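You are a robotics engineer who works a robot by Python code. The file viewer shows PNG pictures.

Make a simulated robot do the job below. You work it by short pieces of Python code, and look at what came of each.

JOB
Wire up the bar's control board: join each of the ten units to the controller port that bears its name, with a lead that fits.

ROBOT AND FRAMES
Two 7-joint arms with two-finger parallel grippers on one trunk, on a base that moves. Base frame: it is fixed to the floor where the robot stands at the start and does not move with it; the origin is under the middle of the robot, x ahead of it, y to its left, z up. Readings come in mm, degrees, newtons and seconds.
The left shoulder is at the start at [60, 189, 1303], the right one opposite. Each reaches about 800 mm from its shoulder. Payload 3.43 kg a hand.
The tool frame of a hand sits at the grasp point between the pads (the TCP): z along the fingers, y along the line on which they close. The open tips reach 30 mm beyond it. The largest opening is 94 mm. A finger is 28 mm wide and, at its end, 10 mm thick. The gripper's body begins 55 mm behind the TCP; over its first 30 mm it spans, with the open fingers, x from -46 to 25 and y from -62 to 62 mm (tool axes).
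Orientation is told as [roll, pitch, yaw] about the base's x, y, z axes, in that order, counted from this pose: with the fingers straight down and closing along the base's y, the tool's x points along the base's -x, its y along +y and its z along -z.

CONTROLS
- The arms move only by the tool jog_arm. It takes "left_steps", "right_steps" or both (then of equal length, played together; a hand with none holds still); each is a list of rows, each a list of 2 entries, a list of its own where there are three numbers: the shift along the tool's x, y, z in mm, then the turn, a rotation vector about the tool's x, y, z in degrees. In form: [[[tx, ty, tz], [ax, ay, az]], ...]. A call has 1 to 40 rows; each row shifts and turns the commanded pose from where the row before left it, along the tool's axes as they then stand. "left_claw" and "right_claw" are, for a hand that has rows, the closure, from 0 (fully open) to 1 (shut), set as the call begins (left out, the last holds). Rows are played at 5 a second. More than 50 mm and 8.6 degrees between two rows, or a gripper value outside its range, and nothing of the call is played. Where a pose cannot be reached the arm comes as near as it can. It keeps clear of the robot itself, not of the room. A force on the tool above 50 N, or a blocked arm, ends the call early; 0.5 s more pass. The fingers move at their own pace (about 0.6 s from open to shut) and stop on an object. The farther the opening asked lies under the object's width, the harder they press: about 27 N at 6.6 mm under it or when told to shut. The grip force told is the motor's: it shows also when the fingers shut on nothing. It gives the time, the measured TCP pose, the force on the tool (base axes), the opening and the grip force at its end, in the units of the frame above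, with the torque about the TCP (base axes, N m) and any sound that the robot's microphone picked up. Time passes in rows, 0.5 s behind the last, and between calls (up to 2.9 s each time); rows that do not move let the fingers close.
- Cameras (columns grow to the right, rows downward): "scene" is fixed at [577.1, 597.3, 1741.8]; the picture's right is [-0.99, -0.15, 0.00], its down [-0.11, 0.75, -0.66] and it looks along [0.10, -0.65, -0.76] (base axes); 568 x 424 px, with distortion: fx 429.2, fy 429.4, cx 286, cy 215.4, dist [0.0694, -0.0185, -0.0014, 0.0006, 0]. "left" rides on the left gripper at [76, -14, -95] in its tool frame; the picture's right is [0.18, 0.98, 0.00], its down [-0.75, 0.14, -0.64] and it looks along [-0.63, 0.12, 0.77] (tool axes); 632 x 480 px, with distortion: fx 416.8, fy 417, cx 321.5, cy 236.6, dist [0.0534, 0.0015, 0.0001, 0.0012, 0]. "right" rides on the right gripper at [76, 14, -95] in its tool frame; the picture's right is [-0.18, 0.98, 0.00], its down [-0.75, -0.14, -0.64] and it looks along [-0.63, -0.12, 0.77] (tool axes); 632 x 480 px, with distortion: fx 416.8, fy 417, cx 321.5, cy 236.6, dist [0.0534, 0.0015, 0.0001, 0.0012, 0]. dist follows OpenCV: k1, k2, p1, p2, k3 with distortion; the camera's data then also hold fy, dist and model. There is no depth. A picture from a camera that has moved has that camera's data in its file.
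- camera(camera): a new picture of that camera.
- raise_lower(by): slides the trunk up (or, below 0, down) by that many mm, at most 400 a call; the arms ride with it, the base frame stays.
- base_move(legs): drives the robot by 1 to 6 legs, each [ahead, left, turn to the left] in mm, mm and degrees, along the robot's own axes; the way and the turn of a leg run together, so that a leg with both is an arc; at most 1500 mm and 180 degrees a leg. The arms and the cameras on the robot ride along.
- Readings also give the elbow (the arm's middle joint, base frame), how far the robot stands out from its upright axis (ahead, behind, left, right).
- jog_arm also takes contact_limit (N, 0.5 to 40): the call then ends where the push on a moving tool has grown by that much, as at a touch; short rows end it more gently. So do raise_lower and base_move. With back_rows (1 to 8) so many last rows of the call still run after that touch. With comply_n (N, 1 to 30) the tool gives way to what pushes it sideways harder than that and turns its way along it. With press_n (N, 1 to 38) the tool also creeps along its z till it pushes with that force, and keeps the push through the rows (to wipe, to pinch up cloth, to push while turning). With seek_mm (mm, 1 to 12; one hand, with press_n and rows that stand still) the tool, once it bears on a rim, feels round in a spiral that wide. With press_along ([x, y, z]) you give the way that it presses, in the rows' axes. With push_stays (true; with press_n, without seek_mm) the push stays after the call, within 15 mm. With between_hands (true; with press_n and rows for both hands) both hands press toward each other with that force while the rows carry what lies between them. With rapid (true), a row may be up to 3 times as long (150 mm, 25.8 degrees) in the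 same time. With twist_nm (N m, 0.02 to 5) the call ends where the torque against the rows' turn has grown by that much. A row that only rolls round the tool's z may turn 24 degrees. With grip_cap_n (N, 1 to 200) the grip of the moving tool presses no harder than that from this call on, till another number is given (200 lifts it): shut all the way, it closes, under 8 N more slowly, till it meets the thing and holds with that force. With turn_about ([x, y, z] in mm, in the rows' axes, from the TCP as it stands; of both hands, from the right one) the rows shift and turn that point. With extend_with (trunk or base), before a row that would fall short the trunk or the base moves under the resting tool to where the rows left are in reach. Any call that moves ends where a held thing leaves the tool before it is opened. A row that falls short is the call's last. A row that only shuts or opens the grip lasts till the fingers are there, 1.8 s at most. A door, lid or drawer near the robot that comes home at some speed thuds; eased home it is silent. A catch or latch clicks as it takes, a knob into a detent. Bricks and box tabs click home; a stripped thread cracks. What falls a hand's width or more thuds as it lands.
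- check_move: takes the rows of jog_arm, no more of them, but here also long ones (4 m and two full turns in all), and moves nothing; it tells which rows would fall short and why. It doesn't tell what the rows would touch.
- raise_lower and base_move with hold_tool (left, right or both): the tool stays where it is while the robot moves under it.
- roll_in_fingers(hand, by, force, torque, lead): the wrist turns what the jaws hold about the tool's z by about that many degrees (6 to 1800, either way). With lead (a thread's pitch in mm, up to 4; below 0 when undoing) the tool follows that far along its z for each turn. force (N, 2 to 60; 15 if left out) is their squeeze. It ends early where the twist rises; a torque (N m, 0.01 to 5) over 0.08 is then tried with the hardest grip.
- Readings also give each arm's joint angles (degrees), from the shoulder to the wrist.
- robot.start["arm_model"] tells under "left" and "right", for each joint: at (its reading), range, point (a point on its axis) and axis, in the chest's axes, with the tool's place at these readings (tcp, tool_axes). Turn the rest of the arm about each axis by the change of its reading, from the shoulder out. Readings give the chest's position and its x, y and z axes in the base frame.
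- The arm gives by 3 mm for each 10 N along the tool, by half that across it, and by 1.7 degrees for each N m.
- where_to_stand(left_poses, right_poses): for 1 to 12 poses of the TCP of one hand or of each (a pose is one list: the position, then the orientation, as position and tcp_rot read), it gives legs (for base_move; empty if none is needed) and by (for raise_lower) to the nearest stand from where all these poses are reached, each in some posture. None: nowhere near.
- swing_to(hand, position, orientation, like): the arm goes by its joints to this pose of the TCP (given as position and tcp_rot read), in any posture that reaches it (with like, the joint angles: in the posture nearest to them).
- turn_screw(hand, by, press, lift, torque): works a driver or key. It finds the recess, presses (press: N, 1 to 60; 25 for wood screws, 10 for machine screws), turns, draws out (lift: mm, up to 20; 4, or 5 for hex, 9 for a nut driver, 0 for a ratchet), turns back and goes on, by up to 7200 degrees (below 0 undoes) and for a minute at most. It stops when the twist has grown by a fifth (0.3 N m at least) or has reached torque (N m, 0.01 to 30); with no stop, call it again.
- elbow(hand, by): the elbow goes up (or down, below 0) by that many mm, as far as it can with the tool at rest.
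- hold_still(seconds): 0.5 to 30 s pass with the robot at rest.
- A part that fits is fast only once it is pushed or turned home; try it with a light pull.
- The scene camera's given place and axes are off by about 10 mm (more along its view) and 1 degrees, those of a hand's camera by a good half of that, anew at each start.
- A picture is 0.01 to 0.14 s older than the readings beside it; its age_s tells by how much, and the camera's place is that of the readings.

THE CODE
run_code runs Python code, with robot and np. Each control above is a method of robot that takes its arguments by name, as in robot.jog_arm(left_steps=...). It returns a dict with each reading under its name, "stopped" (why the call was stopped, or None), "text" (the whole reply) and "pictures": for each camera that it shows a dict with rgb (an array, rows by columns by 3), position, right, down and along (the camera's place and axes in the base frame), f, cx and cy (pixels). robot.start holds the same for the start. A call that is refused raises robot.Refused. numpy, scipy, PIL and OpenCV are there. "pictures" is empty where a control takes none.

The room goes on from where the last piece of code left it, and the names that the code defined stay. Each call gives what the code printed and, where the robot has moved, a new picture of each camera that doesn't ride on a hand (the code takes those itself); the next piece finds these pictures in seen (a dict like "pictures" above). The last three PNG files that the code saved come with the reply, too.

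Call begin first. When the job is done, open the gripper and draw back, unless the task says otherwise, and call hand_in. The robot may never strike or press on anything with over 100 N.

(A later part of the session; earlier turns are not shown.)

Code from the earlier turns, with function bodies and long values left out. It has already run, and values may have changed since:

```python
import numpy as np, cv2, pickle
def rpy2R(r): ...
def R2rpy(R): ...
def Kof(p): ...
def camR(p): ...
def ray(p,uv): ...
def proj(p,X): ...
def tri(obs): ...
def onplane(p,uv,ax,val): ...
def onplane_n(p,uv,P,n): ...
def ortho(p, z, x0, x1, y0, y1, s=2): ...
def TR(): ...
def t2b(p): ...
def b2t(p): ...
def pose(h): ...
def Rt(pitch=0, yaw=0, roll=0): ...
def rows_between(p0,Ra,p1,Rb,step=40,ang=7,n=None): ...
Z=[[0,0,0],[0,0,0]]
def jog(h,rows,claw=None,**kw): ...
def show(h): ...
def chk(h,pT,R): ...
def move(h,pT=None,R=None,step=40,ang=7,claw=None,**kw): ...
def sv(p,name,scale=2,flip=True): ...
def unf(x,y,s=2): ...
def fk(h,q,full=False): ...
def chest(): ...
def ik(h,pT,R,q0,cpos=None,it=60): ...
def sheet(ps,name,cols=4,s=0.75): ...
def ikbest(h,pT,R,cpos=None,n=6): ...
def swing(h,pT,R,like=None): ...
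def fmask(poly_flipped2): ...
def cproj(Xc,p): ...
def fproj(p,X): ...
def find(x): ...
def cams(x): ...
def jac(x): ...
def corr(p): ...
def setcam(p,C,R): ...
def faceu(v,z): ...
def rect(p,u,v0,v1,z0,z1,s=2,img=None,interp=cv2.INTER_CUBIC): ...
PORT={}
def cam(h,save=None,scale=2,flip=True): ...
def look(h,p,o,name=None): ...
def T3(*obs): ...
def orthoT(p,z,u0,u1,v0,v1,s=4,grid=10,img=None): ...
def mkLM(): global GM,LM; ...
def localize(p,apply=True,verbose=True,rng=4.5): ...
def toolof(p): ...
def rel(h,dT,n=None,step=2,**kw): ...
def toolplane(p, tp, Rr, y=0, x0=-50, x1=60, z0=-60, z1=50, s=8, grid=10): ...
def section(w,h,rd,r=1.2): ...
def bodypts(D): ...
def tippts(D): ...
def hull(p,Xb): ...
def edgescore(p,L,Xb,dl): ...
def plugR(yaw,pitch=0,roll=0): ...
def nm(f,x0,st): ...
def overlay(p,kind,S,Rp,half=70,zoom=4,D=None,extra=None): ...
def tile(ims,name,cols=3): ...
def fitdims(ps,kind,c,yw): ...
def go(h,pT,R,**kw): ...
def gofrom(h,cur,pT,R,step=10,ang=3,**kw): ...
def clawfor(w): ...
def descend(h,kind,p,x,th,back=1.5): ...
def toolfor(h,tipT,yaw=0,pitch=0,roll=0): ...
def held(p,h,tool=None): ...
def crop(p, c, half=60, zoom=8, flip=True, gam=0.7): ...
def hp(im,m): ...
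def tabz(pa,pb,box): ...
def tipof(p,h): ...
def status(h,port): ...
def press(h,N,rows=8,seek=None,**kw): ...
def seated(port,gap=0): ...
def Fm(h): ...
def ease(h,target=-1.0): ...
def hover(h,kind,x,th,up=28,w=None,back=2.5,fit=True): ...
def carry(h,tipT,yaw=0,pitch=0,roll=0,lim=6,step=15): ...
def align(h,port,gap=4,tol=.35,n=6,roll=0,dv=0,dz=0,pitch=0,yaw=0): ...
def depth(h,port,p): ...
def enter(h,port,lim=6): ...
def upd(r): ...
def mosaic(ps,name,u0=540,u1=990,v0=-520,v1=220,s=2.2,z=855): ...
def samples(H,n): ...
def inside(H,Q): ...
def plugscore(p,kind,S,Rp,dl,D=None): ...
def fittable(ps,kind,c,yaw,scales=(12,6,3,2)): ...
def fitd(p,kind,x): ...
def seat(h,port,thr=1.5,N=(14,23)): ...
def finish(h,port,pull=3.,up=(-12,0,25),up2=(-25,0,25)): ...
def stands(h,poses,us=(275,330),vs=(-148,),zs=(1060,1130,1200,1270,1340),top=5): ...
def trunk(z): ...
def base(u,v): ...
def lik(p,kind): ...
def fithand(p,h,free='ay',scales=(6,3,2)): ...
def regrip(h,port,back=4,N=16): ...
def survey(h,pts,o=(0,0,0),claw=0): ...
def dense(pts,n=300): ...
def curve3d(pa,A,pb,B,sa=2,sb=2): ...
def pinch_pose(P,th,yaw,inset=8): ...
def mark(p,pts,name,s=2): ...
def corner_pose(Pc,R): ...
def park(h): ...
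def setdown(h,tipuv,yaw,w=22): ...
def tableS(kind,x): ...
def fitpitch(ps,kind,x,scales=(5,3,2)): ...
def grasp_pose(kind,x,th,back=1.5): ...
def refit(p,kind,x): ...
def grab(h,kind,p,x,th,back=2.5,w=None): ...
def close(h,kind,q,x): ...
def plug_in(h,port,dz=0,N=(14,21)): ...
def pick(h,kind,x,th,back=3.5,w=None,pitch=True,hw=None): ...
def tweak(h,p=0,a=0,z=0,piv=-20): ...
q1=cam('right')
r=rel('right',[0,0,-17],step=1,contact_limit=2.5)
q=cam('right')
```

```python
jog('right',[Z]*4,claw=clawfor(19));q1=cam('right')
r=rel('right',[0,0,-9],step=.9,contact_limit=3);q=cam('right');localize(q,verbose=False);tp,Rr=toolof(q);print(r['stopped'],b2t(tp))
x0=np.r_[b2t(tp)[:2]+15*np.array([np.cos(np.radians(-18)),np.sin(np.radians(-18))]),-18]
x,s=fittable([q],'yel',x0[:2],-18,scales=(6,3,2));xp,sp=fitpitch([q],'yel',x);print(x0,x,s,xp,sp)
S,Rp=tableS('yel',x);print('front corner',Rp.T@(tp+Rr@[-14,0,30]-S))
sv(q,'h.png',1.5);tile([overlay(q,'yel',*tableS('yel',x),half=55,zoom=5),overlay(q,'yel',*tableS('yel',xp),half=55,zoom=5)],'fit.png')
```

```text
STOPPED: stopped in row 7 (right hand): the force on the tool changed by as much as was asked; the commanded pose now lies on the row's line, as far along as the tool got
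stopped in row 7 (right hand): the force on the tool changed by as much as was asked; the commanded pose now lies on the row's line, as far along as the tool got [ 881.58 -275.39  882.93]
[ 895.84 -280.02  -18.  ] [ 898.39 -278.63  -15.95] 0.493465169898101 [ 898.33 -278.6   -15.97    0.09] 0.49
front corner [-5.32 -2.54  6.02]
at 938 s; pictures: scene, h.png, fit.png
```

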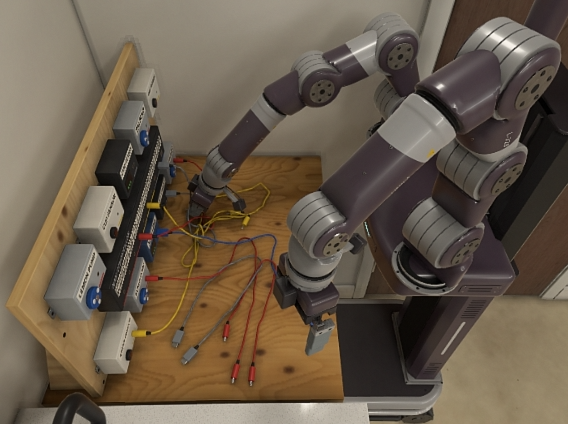

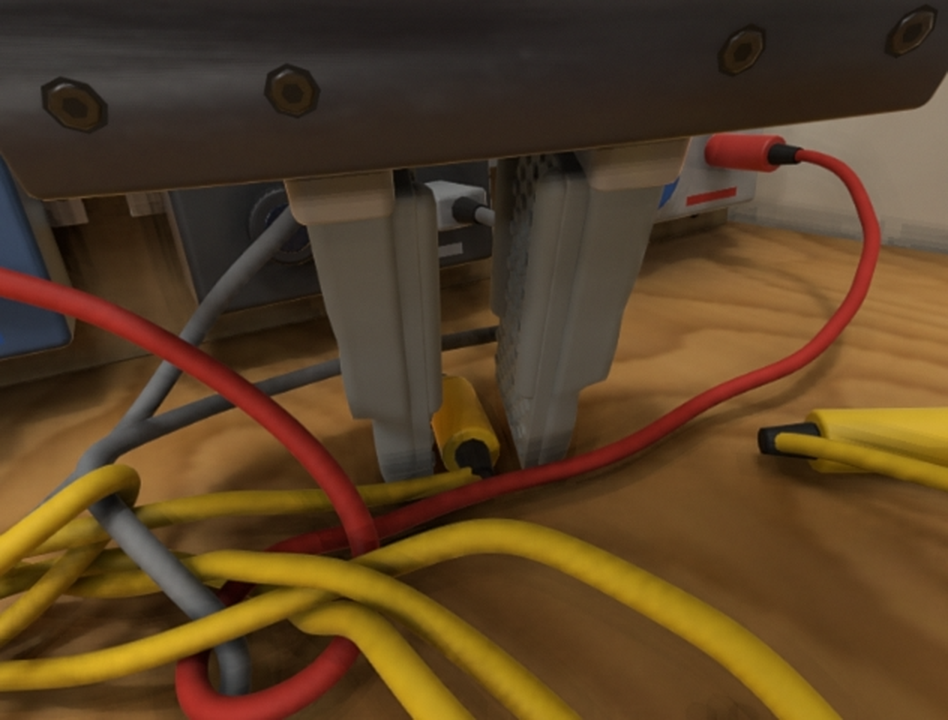

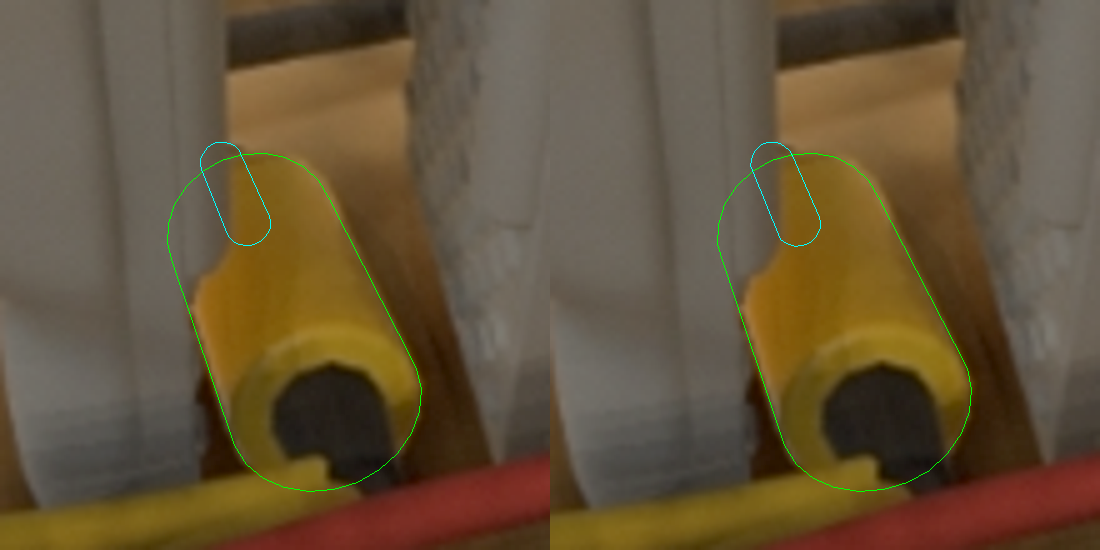

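```python
rel('right',[1.8,0,0.2],n=1);jog('right',[Z]);q=cam('right');localize(q,verbose=False)
q3=close('right','yel',q,x);t,o=tipof(q3,'right');print(t,o)
carry('right',[892,-275,893],yaw=-15,pitch=-12,lim=3,step=4);jog('right',[Z]);q=cam('right');sv(q,'a.png',1.5)
carry('right',[878,-262,935],yaw=-10,pitch=-10,lim=3,step=5);jog('right',[Z]);q=cam('right');sv(q,'h.png',1.5);print(fithand(q,'right','ayp')[1:],Fm('right'))
```

```text
at touch [ 898.5  -279.31  -16.25] 0.52 dz 0.2 S [-15.2    1.12  37.21] pitch fit (array([ 898.3 , -279.24,  -16.39,    0.33]), 0.52)
 width 11.8 26.8 theta 26.6 corner ahead of shoulder -4.3
 F [0.06 0.4  0.2 ] 11.8 in hand ({'a': np.float64(-0.43), 'y': np.float64(0.26), 'p': np.float64(-1.07)}, 0.45)
[ 927.11 -288.07  870.5 ] [-17.97   0.33  -0.06]
 carried F [ 0.33 -0.46 -0.5 ] w 11.8 j [-13.6, 30.1, 37.9, 75.0, 164.5, -24.8, -138.4]
 carried F [ 0.55  0.93 -0.6 ] w 11.8 j [-15.6, 21.9, 37.8, 81.1, 163.4, -25.6, -140.1]
({'a': np.float64(-0.65), 'y': np.float64(0.33), 'p': np.float64(-1.99)}, 0.39) [ 0.45  0.29 -0.44]
at 949 s; pictures: scene, fit.png, a.png, h.png
```

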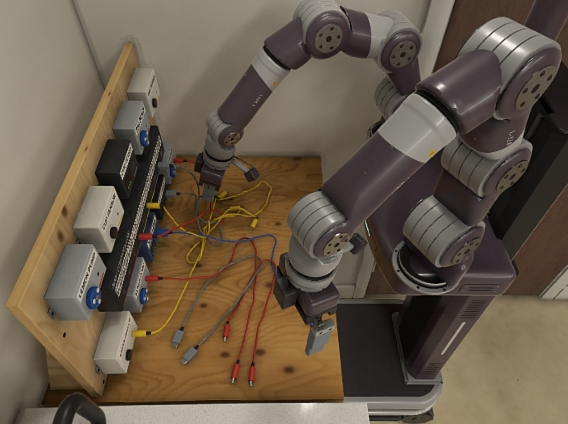

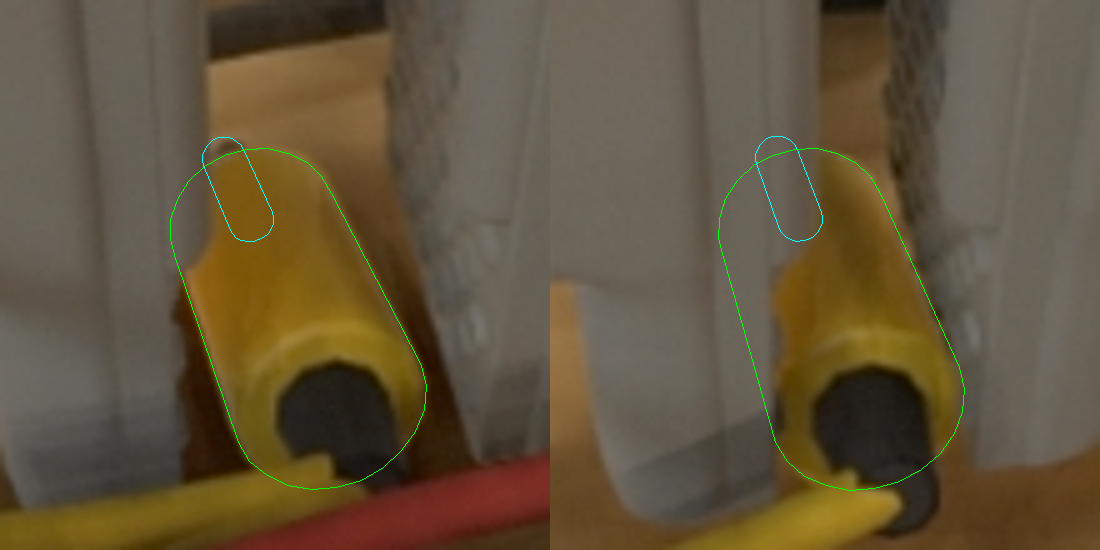

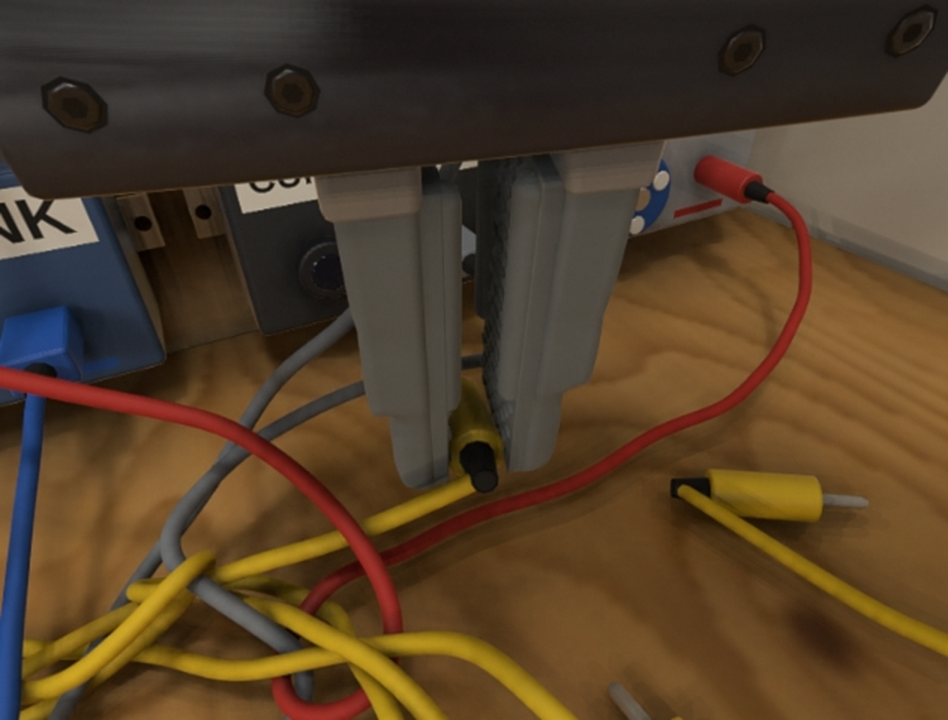

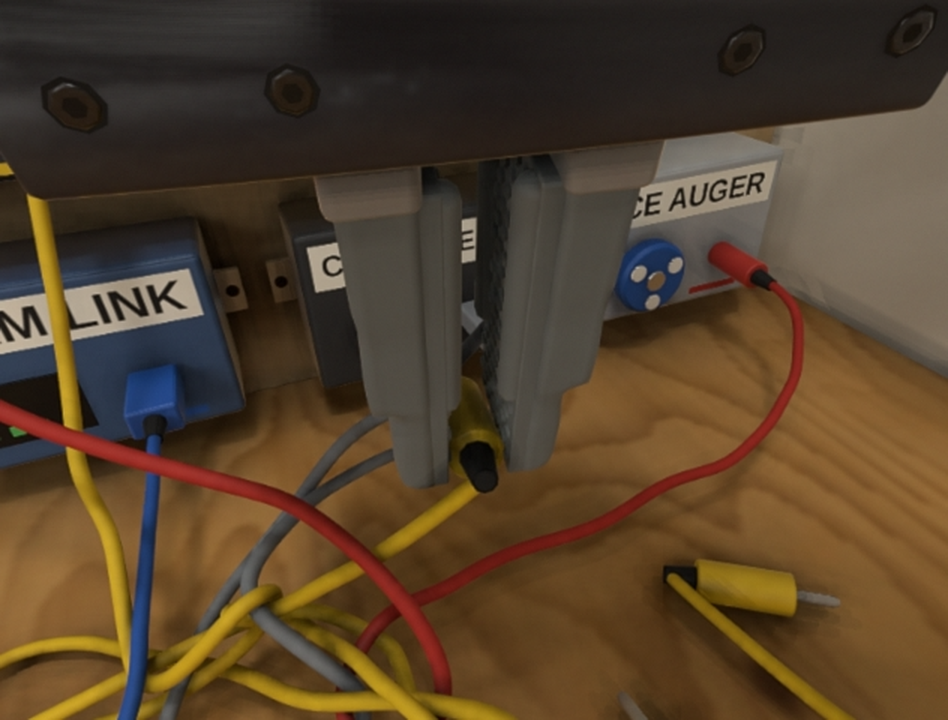

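```python
for tp_,yw,pt in (([880,-250,972],5,8),([880,-250,975],11,14),([880,-250,978],11,20),(PORT['c_drip']-[16,0,0],0,0)):
    g,R=toolfor('right',tp_,yw,pt);print(tp_,yw,pt,chk('right',g,R)[:200],ikbest('right',g,R))
```

```text
[880, -250, 972] 5 8 every row is in reach (array([-15.2 ,  -8.38,  77.21,  69.19, -35.81,   9.59,  43.66]), np.float64(9.59025773861703))
[880, -250, 975] 11 14 every row is in reach (array([-12.39,  -7.63,  74.09,  78.  ,   7.69,  -5.08,  -6.77]), np.float64(-5.079875131861849))
[880, -250, 978] 11 20 every row is in reach (array([-12.5 , -14.1 ,  85.04,  73.88,   4.46, -11.41,  -3.49]), np.float64(-11.407912933734478))
[ 955.06 -219.26  995.47] 0 0 every row is in reach (array([-17.36,  27.27,  30.54,  72.3 , -17.81,  25.39,  31.6 ]), np.float64(25.392624120007174))
at 950 s; pictures: scene
```

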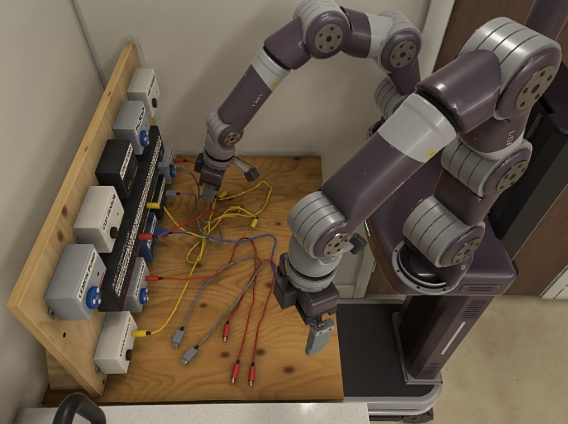

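```python
carry('right',[885,-245,985],yaw=-6,pitch=0,lim=3,step=6);print(Fm('right'));sv(cam('right'),'a.png',1.5)
carry('right',[925,-226,996],yaw=-2,pitch=0,lim=3,step=6);print(Fm('right'))
carry('right',PORT['c_drip']-[16,0,0],lim=3,step=6);print(Fm('right'));q=cam('right');sv(q,'h.png',1.5);print(fithand(q,'right','ayp')[1:]);overlay(q,'yel',*held(q,'right'),half=50,zoom=6).save('fit.png')
```

```text
carried F [-0.63  0.5  -1.1 ] w 11.8 j [-18.9, 11.2, 42.9, 84.4, 147.0, -20.0, -126.4]
[-0.1  0.1 -0.9]
 carried F [-1.63 -0.05 -0.5 ] w 11.8 j [-18.4, 19.6, 34.6, 79.8, 155.2, -22.4, -139.0]
[-0.32 -0.06 -0.96]
 carried F [-1.46 -0.88 -0.8 ] w 11.8 j [-17.5, 27.1, 29.5, 74.0, 161.4, -24.8, -147.4]
[-1.19 -0.34 -0.89]
({'a': np.float64(-0.49), 'y': np.float64(0.43), 'p': np.float64(-1.59)}, 0.38)
at 959 s; pictures: scene, a.png, h.png, fit.png
```

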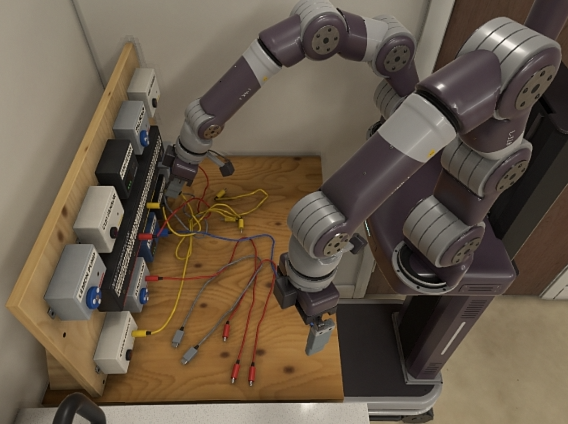

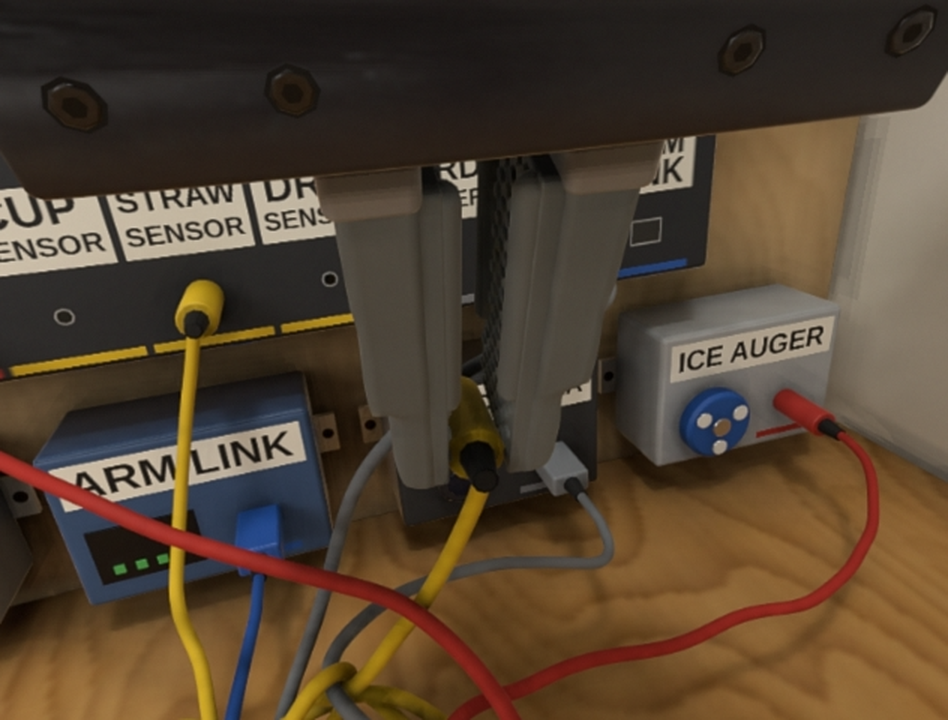

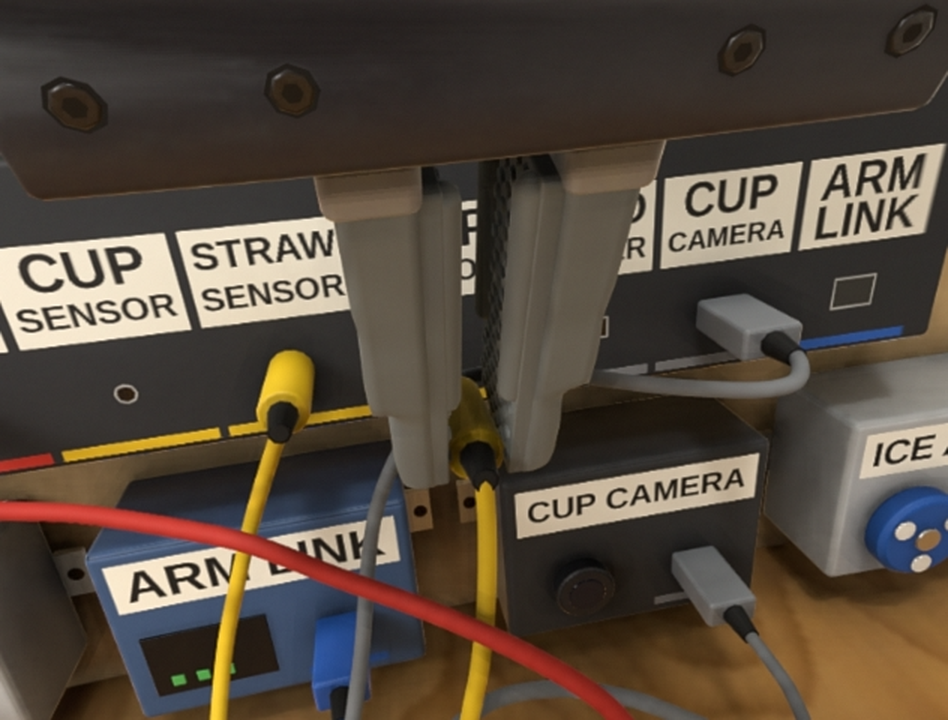

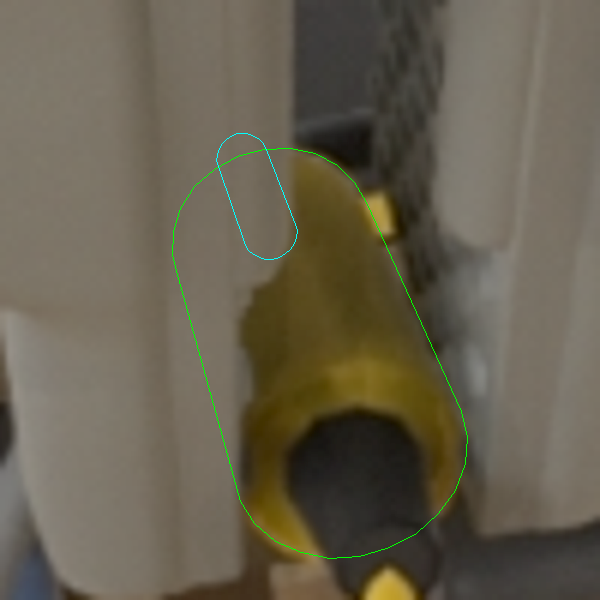

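```python
carry('right',[905,-228,975],yaw=-8,pitch=-22,lim=3,step=6);jog('right',[Z]);q1=cam('right')
carry('right',[865,-228,972],yaw=-10,pitch=-24,lim=3,step=6);jog('right',[Z]);q=cam('right');print(Fm('right'))
sv(q1,'a.png',1.5);sv(q,'h.png',1.5)
```

```text
Traceback (most recent call last):
  File "code154", line 1, in <module>
    carry('right',[905,-228,975],yaw=-8,pitch=-22,lim=3,step=6);jog('right',[Z]);q1=cam('right')
    ~~~~~^^^^^^^^^^^^^^^^^^^^^^^^^^^^^^^^^^^^^^^^^^^^^^^^^^^^^^
  File "code41", line 5, in carry
    if 'every row' not in t: raise RuntimeError(t)
                             ^^^^^^^^^^^^^^^^^^^^^
RuntimeError: right hand would fall short: row 1, 2, 3, 4 (row 1: joint 5 at its end (1 is at the shoulder); short by 3.0 mm and 2.0 degrees; another posture of the arm reaches the last pose; with extend_with the robot looks for a place from which the rows are in reach)
at 959 s; pictures: scene
```

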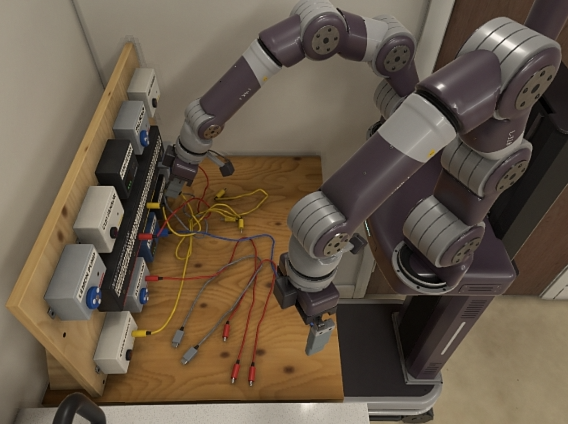

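```python
carry('right',[905,-225,992],yaw=-8,pitch=-3,lim=3,step=6);jog('right',[Z]);q1=cam('right')
carry('right',[855,-228,975],yaw=-15,pitch=-10,lim=3,step=6);jog('right',[Z]);q=cam('right');print(Fm('right'))
sv(q1,'a.png',1.5);sv(q,'h.png',1.5)
```

```text
carried F [ 0.24  0.87 -0.9 ] w 11.8 j [-20.3, 20.1, 33.2, 80.5, 156.3, -27.3, -132.8]
 carried F [ 0.07 -0.21 -1.  ] w 11.8 j [-22.1, 17.1, 33.9, 85.7, 160.9, -31.3, -128.0]
[ 0.14 -0.03 -0.76]
at 965 s; pictures: scene, a.png, h.png
```

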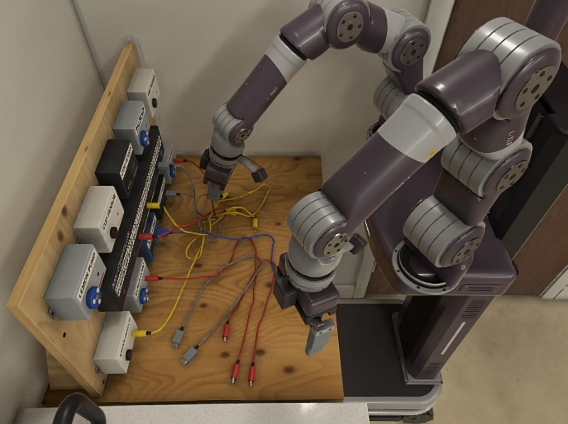

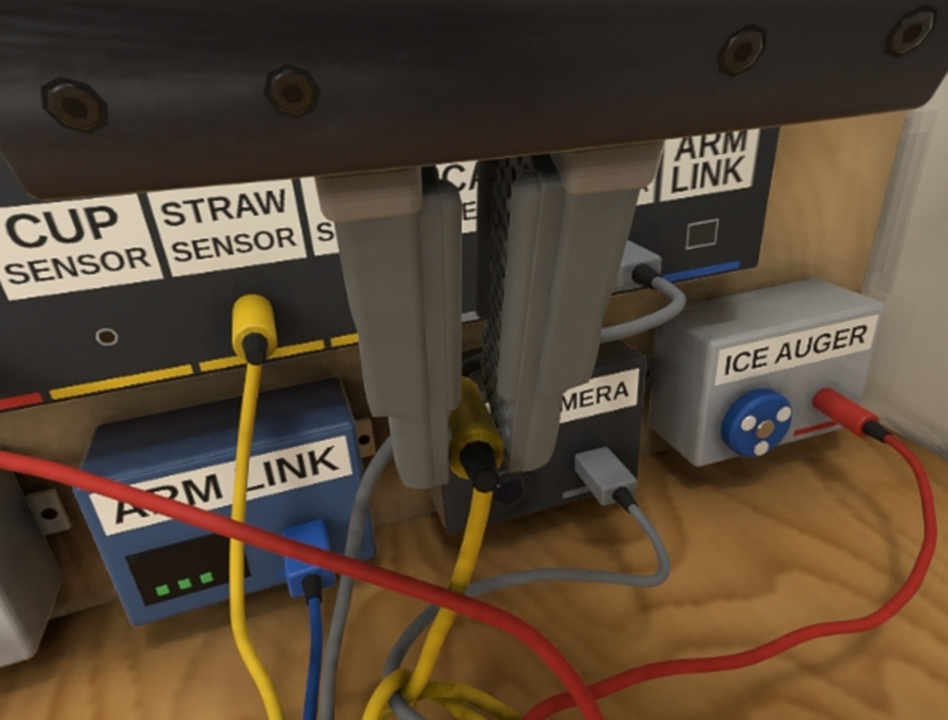

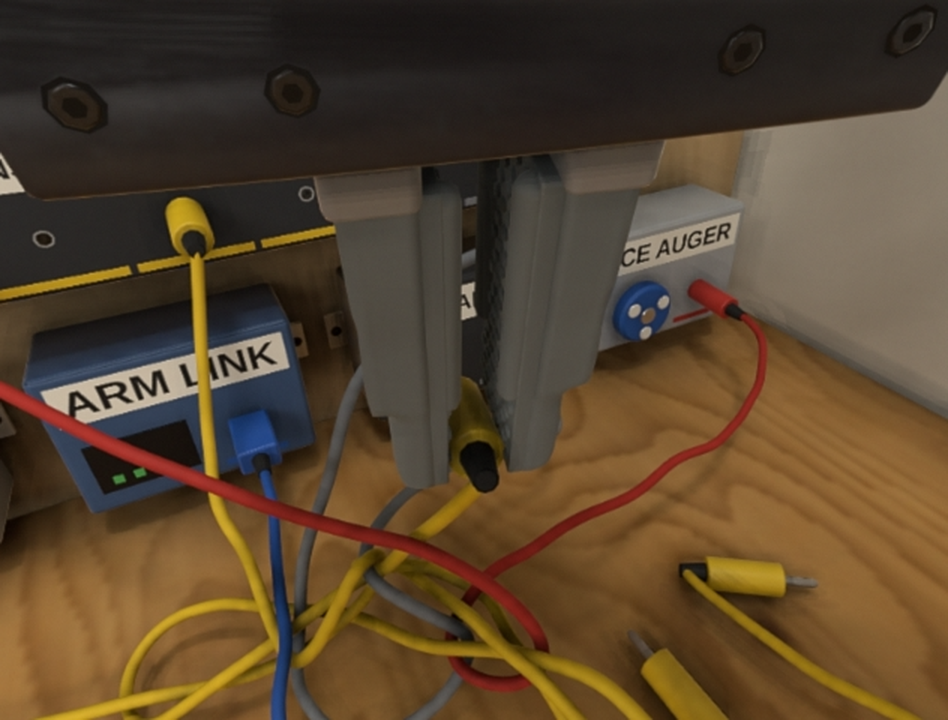

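```python
carry('right',[860,-222,1022],yaw=-8,pitch=0,lim=3,step=6)
carry('right',[940,-212,1028],yaw=-2,pitch=2,lim=3,step=6);print(Fm('right'));sv(cam('right'),'a.png',1.5)
carry('right',[953,-217,996],yaw=0,pitch=0,lim=3,step=5);print(Fm('right'));q=cam('right');sv(q,'b.png',1.5)
go('left',[760,0,1080],Rt(15,-35));go('left',[850,-60,1030],Rt(25,-62));jog('left',[Z]);p=cam('left');sv(p,'h.png',2)
```

```text
carried F [-0.79 -0.48 -0.3 ] w 11.8 j [-23.6, 7.1, 37.8, 90.8, 146.3, -24.9, -120.0]
 carried F [-0.33  0.46 -0.9 ] w 11.8 j [-19.5, 22.3, 27.3, 79.4, 157.5, -25.7, -140.7]
[-0.28 -0.35 -0.74]
 carried F [-0.28  0.15 -0.6 ] w 11.8 j [-17.8, 28.7, 26.4, 76.1, 159.6, -24.3, -145.3]
[-0.28  0.44 -0.63]
at 983 s; pictures: scene, a.png, b.png, h.png
```

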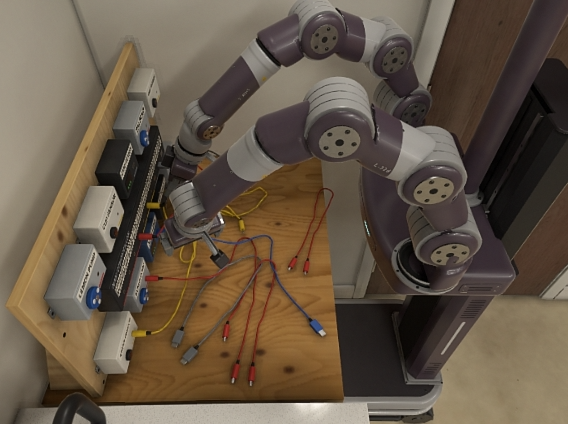

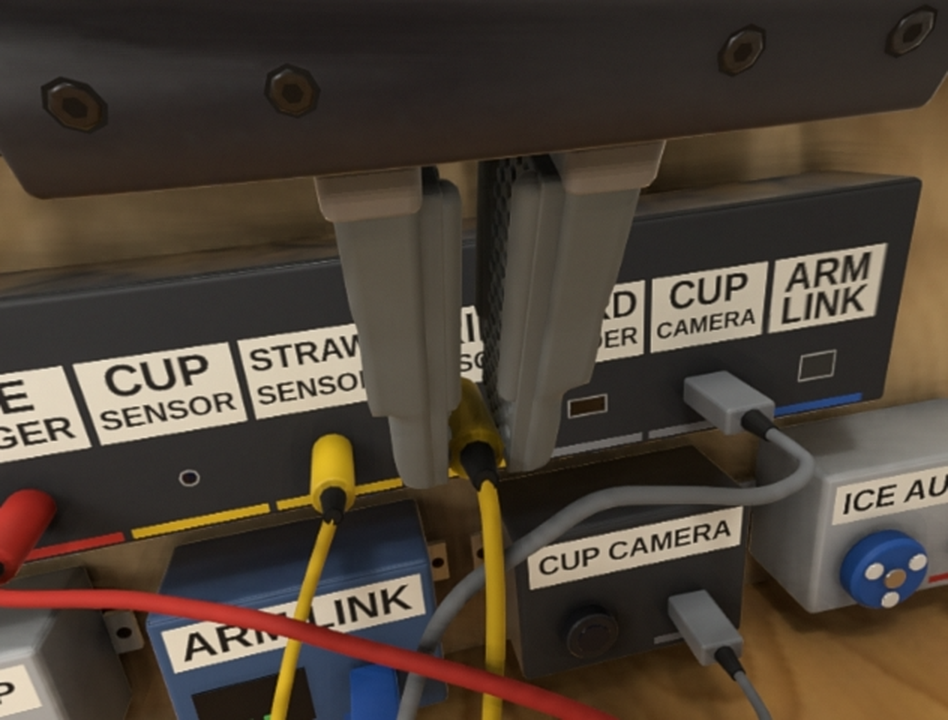

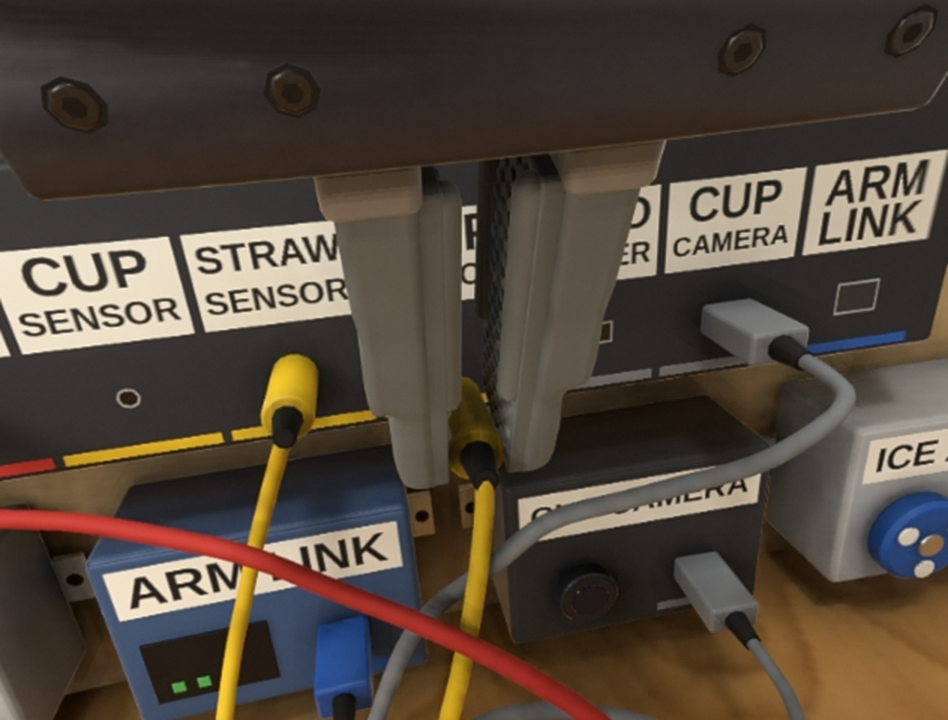

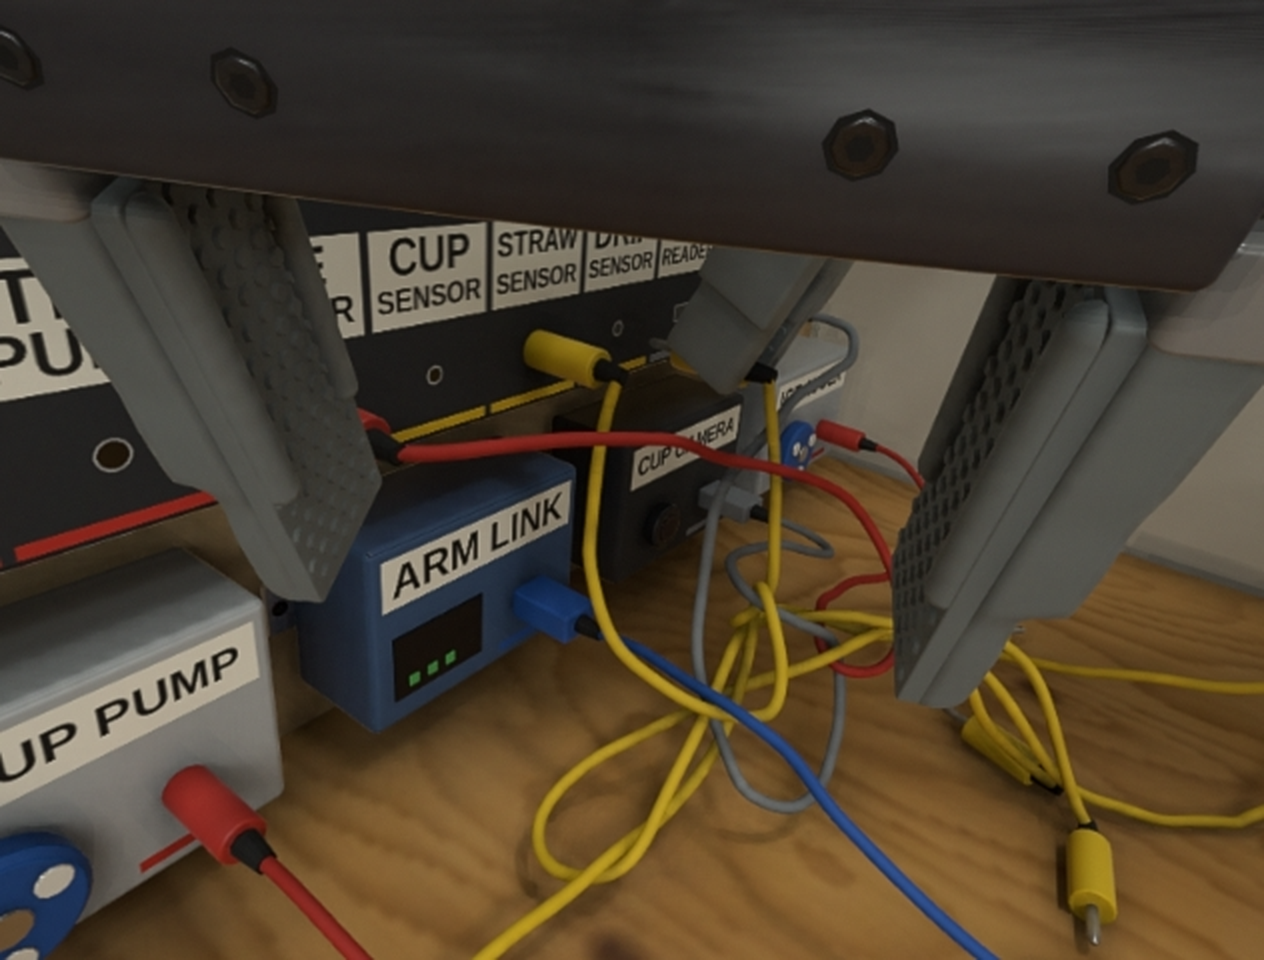

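```python
ok=plug_in('right','c_drip');print(ok)
```

```text
carried F [ 0.63 -0.5  -0.6 ] w 11.8 j [-17.4, 28.1, 26.4, 77.1, 161.1, -23.6, -147.3]
 tip err [-13.55   0.54   0.65] ypr [0.11 0.29 0.16] n 94
 tip err [ 0.63  1.31 -0.47] ypr [ 0.15 -0.3   0.12] n 84
 tip err [ 0.48  0.59 -0.72] ypr [ 0.11 -0.29  0.13] n 85
 tip err [ 0.56 -0.03  0.2 ] ypr [ 0.11 -0.27  0.14] n 87
 in hand {'a': np.float64(-0.4), 'y': np.float64(0.46), 'p': np.float64(-1.03)} 0.37 [-16.7, 31.5, 24.0, 73.8, 163.8, -26.0, -150.6]
 tip-port [ 8.44 -0.16  0.09] ypr [ 0.06 -0.28  0.11] n 75 F [ 0.44  0.23 -0.2 ] w 11.8
  [sound] 992.7 heard: snap
 press 14 ['heard: snap']
 tip-port [13.04 -0.19  0.01] ypr [ 0.15 -0.71 -0.03] n 71 F [-8.94  1.11  1.4 ] w 11.8
 press 21 []
 tip-port [14.64 -0.26 -0.45] ypr [ 0.05 -1.36 -0.2 ] n 72 F [-20.61   1.54   0.7 ] w 11.8
 torque [-0.01, 0.45, 0.02]
True
at 996 s; pictures: scene, h.png, seat.png
```

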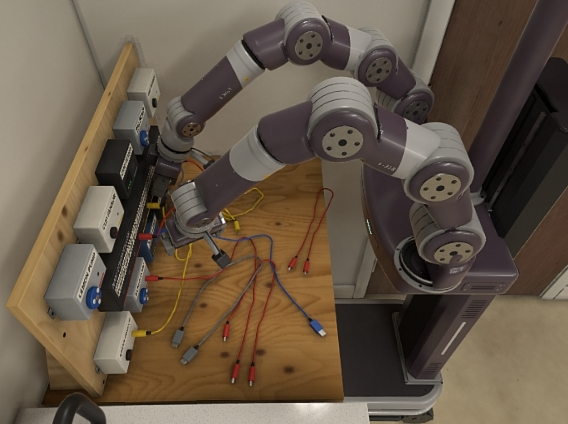

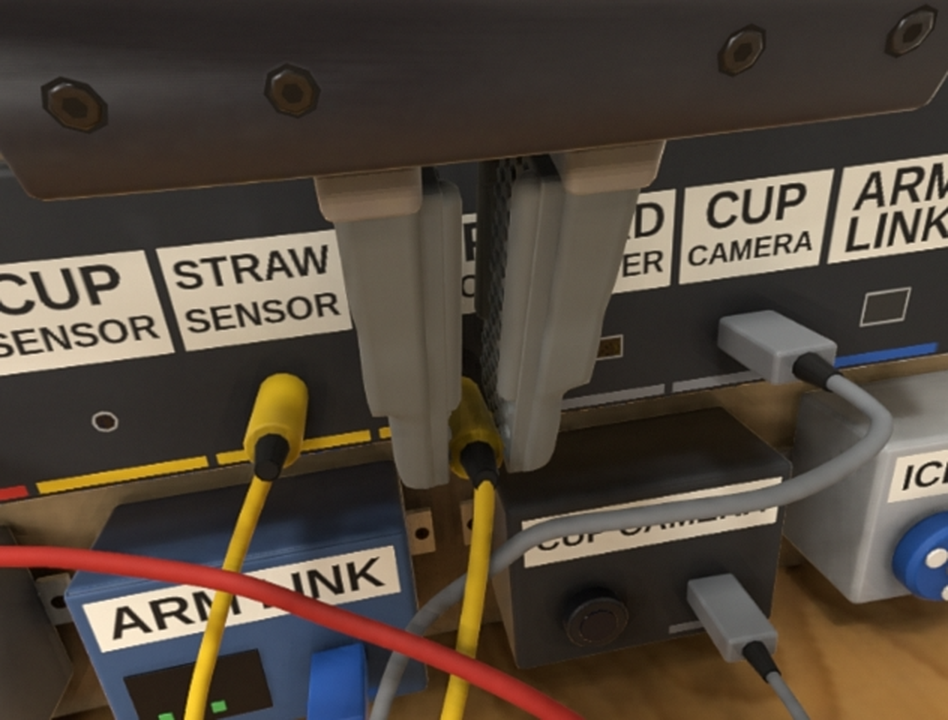

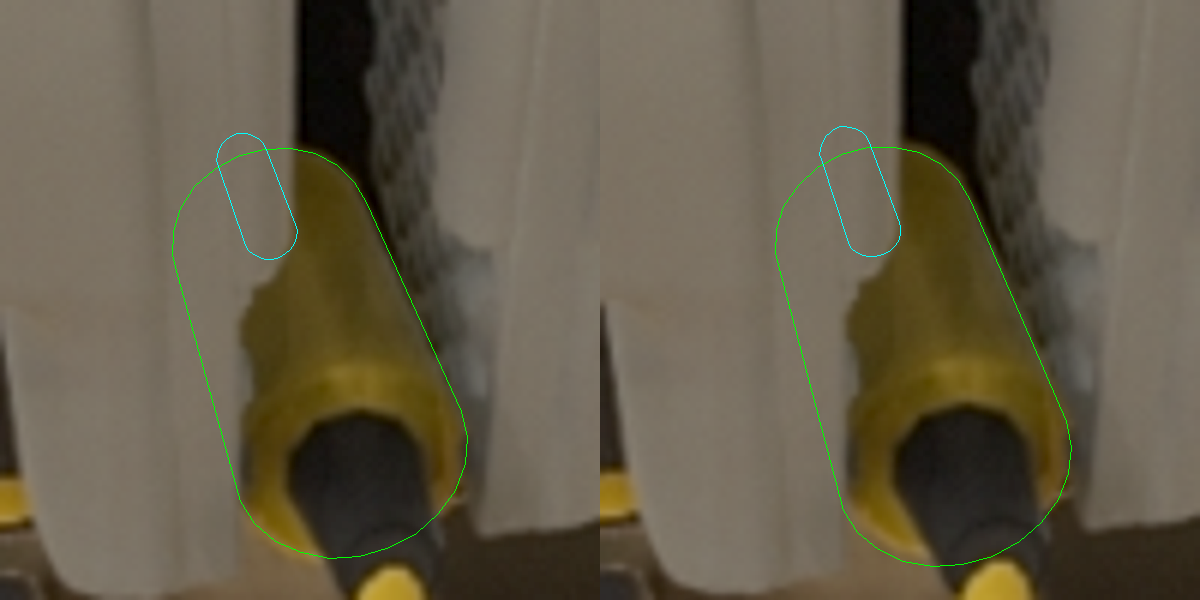

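```python
p=finish('right','c_drip');show('right')
go('left',[760,0,1080],Rt(15,-35));park('left')
go('right',[780,-260,1090],Rt(30,-5));show('right')
swing('right',[770,-270,1080],Rt(20,0));show('right')
SV=survey('right',[[770,-330,1000],[770,-230,1010]],o=(4,0,0))
sv(SV[0],'a.png',2);sv(SV[1],'b.png',2)
```

```text
tip-port [14.67 -0.27 -0.5 ] ypr [-0.03 -0.38 -0.3 ] n 70 F [-1.02  1.88 -0.5 ] w 11.8
 tip-port [14.64 -0.26 -0.47] ypr [-0.01 -0.19 -0.29] n 70 F [ 2.01  1.2  -0.4 ] w 11.8
 tip-port [14.64 -0.27 -0.52] ypr [ 0.1  -0.53 -0.3 ] n 72 F [-6.88  2.61  0.2 ] w 11.8
right T [ 906.21 -220.17 1073.4 ] rpyT [ -0.4 -26.6   0.2] F [-0.88 -0.47 -0.3 ] w 20.5 g 0.1 j [-17.7, 31.6, 9.5, 87.0, 162.4, -27.4, -148.7] t 1008.2
right T [ 780.21 -260.15 1090.2 ] rpyT [  0.5 -29.5  -5. ] F [-0.15  0.33  0.7 ] w 20.5 g 0.0 j [-19.3, 3.1, 21.5, 114.4, 139.7, -17.4, -119.9] t 1014.3
right T [ 771.07 -270.55 1079.6 ] rpyT [ -0.3 -20.1   0.2] F [-0.16 -0.38 -0.3 ] w 20.5 g 0.1 j [-15.2, 2.6, 25.3, 108.5, -12.7, 24.7, 25.6] t 1017.4
at 1021 s; pictures: scene, fit.png, a.png, b.png
```

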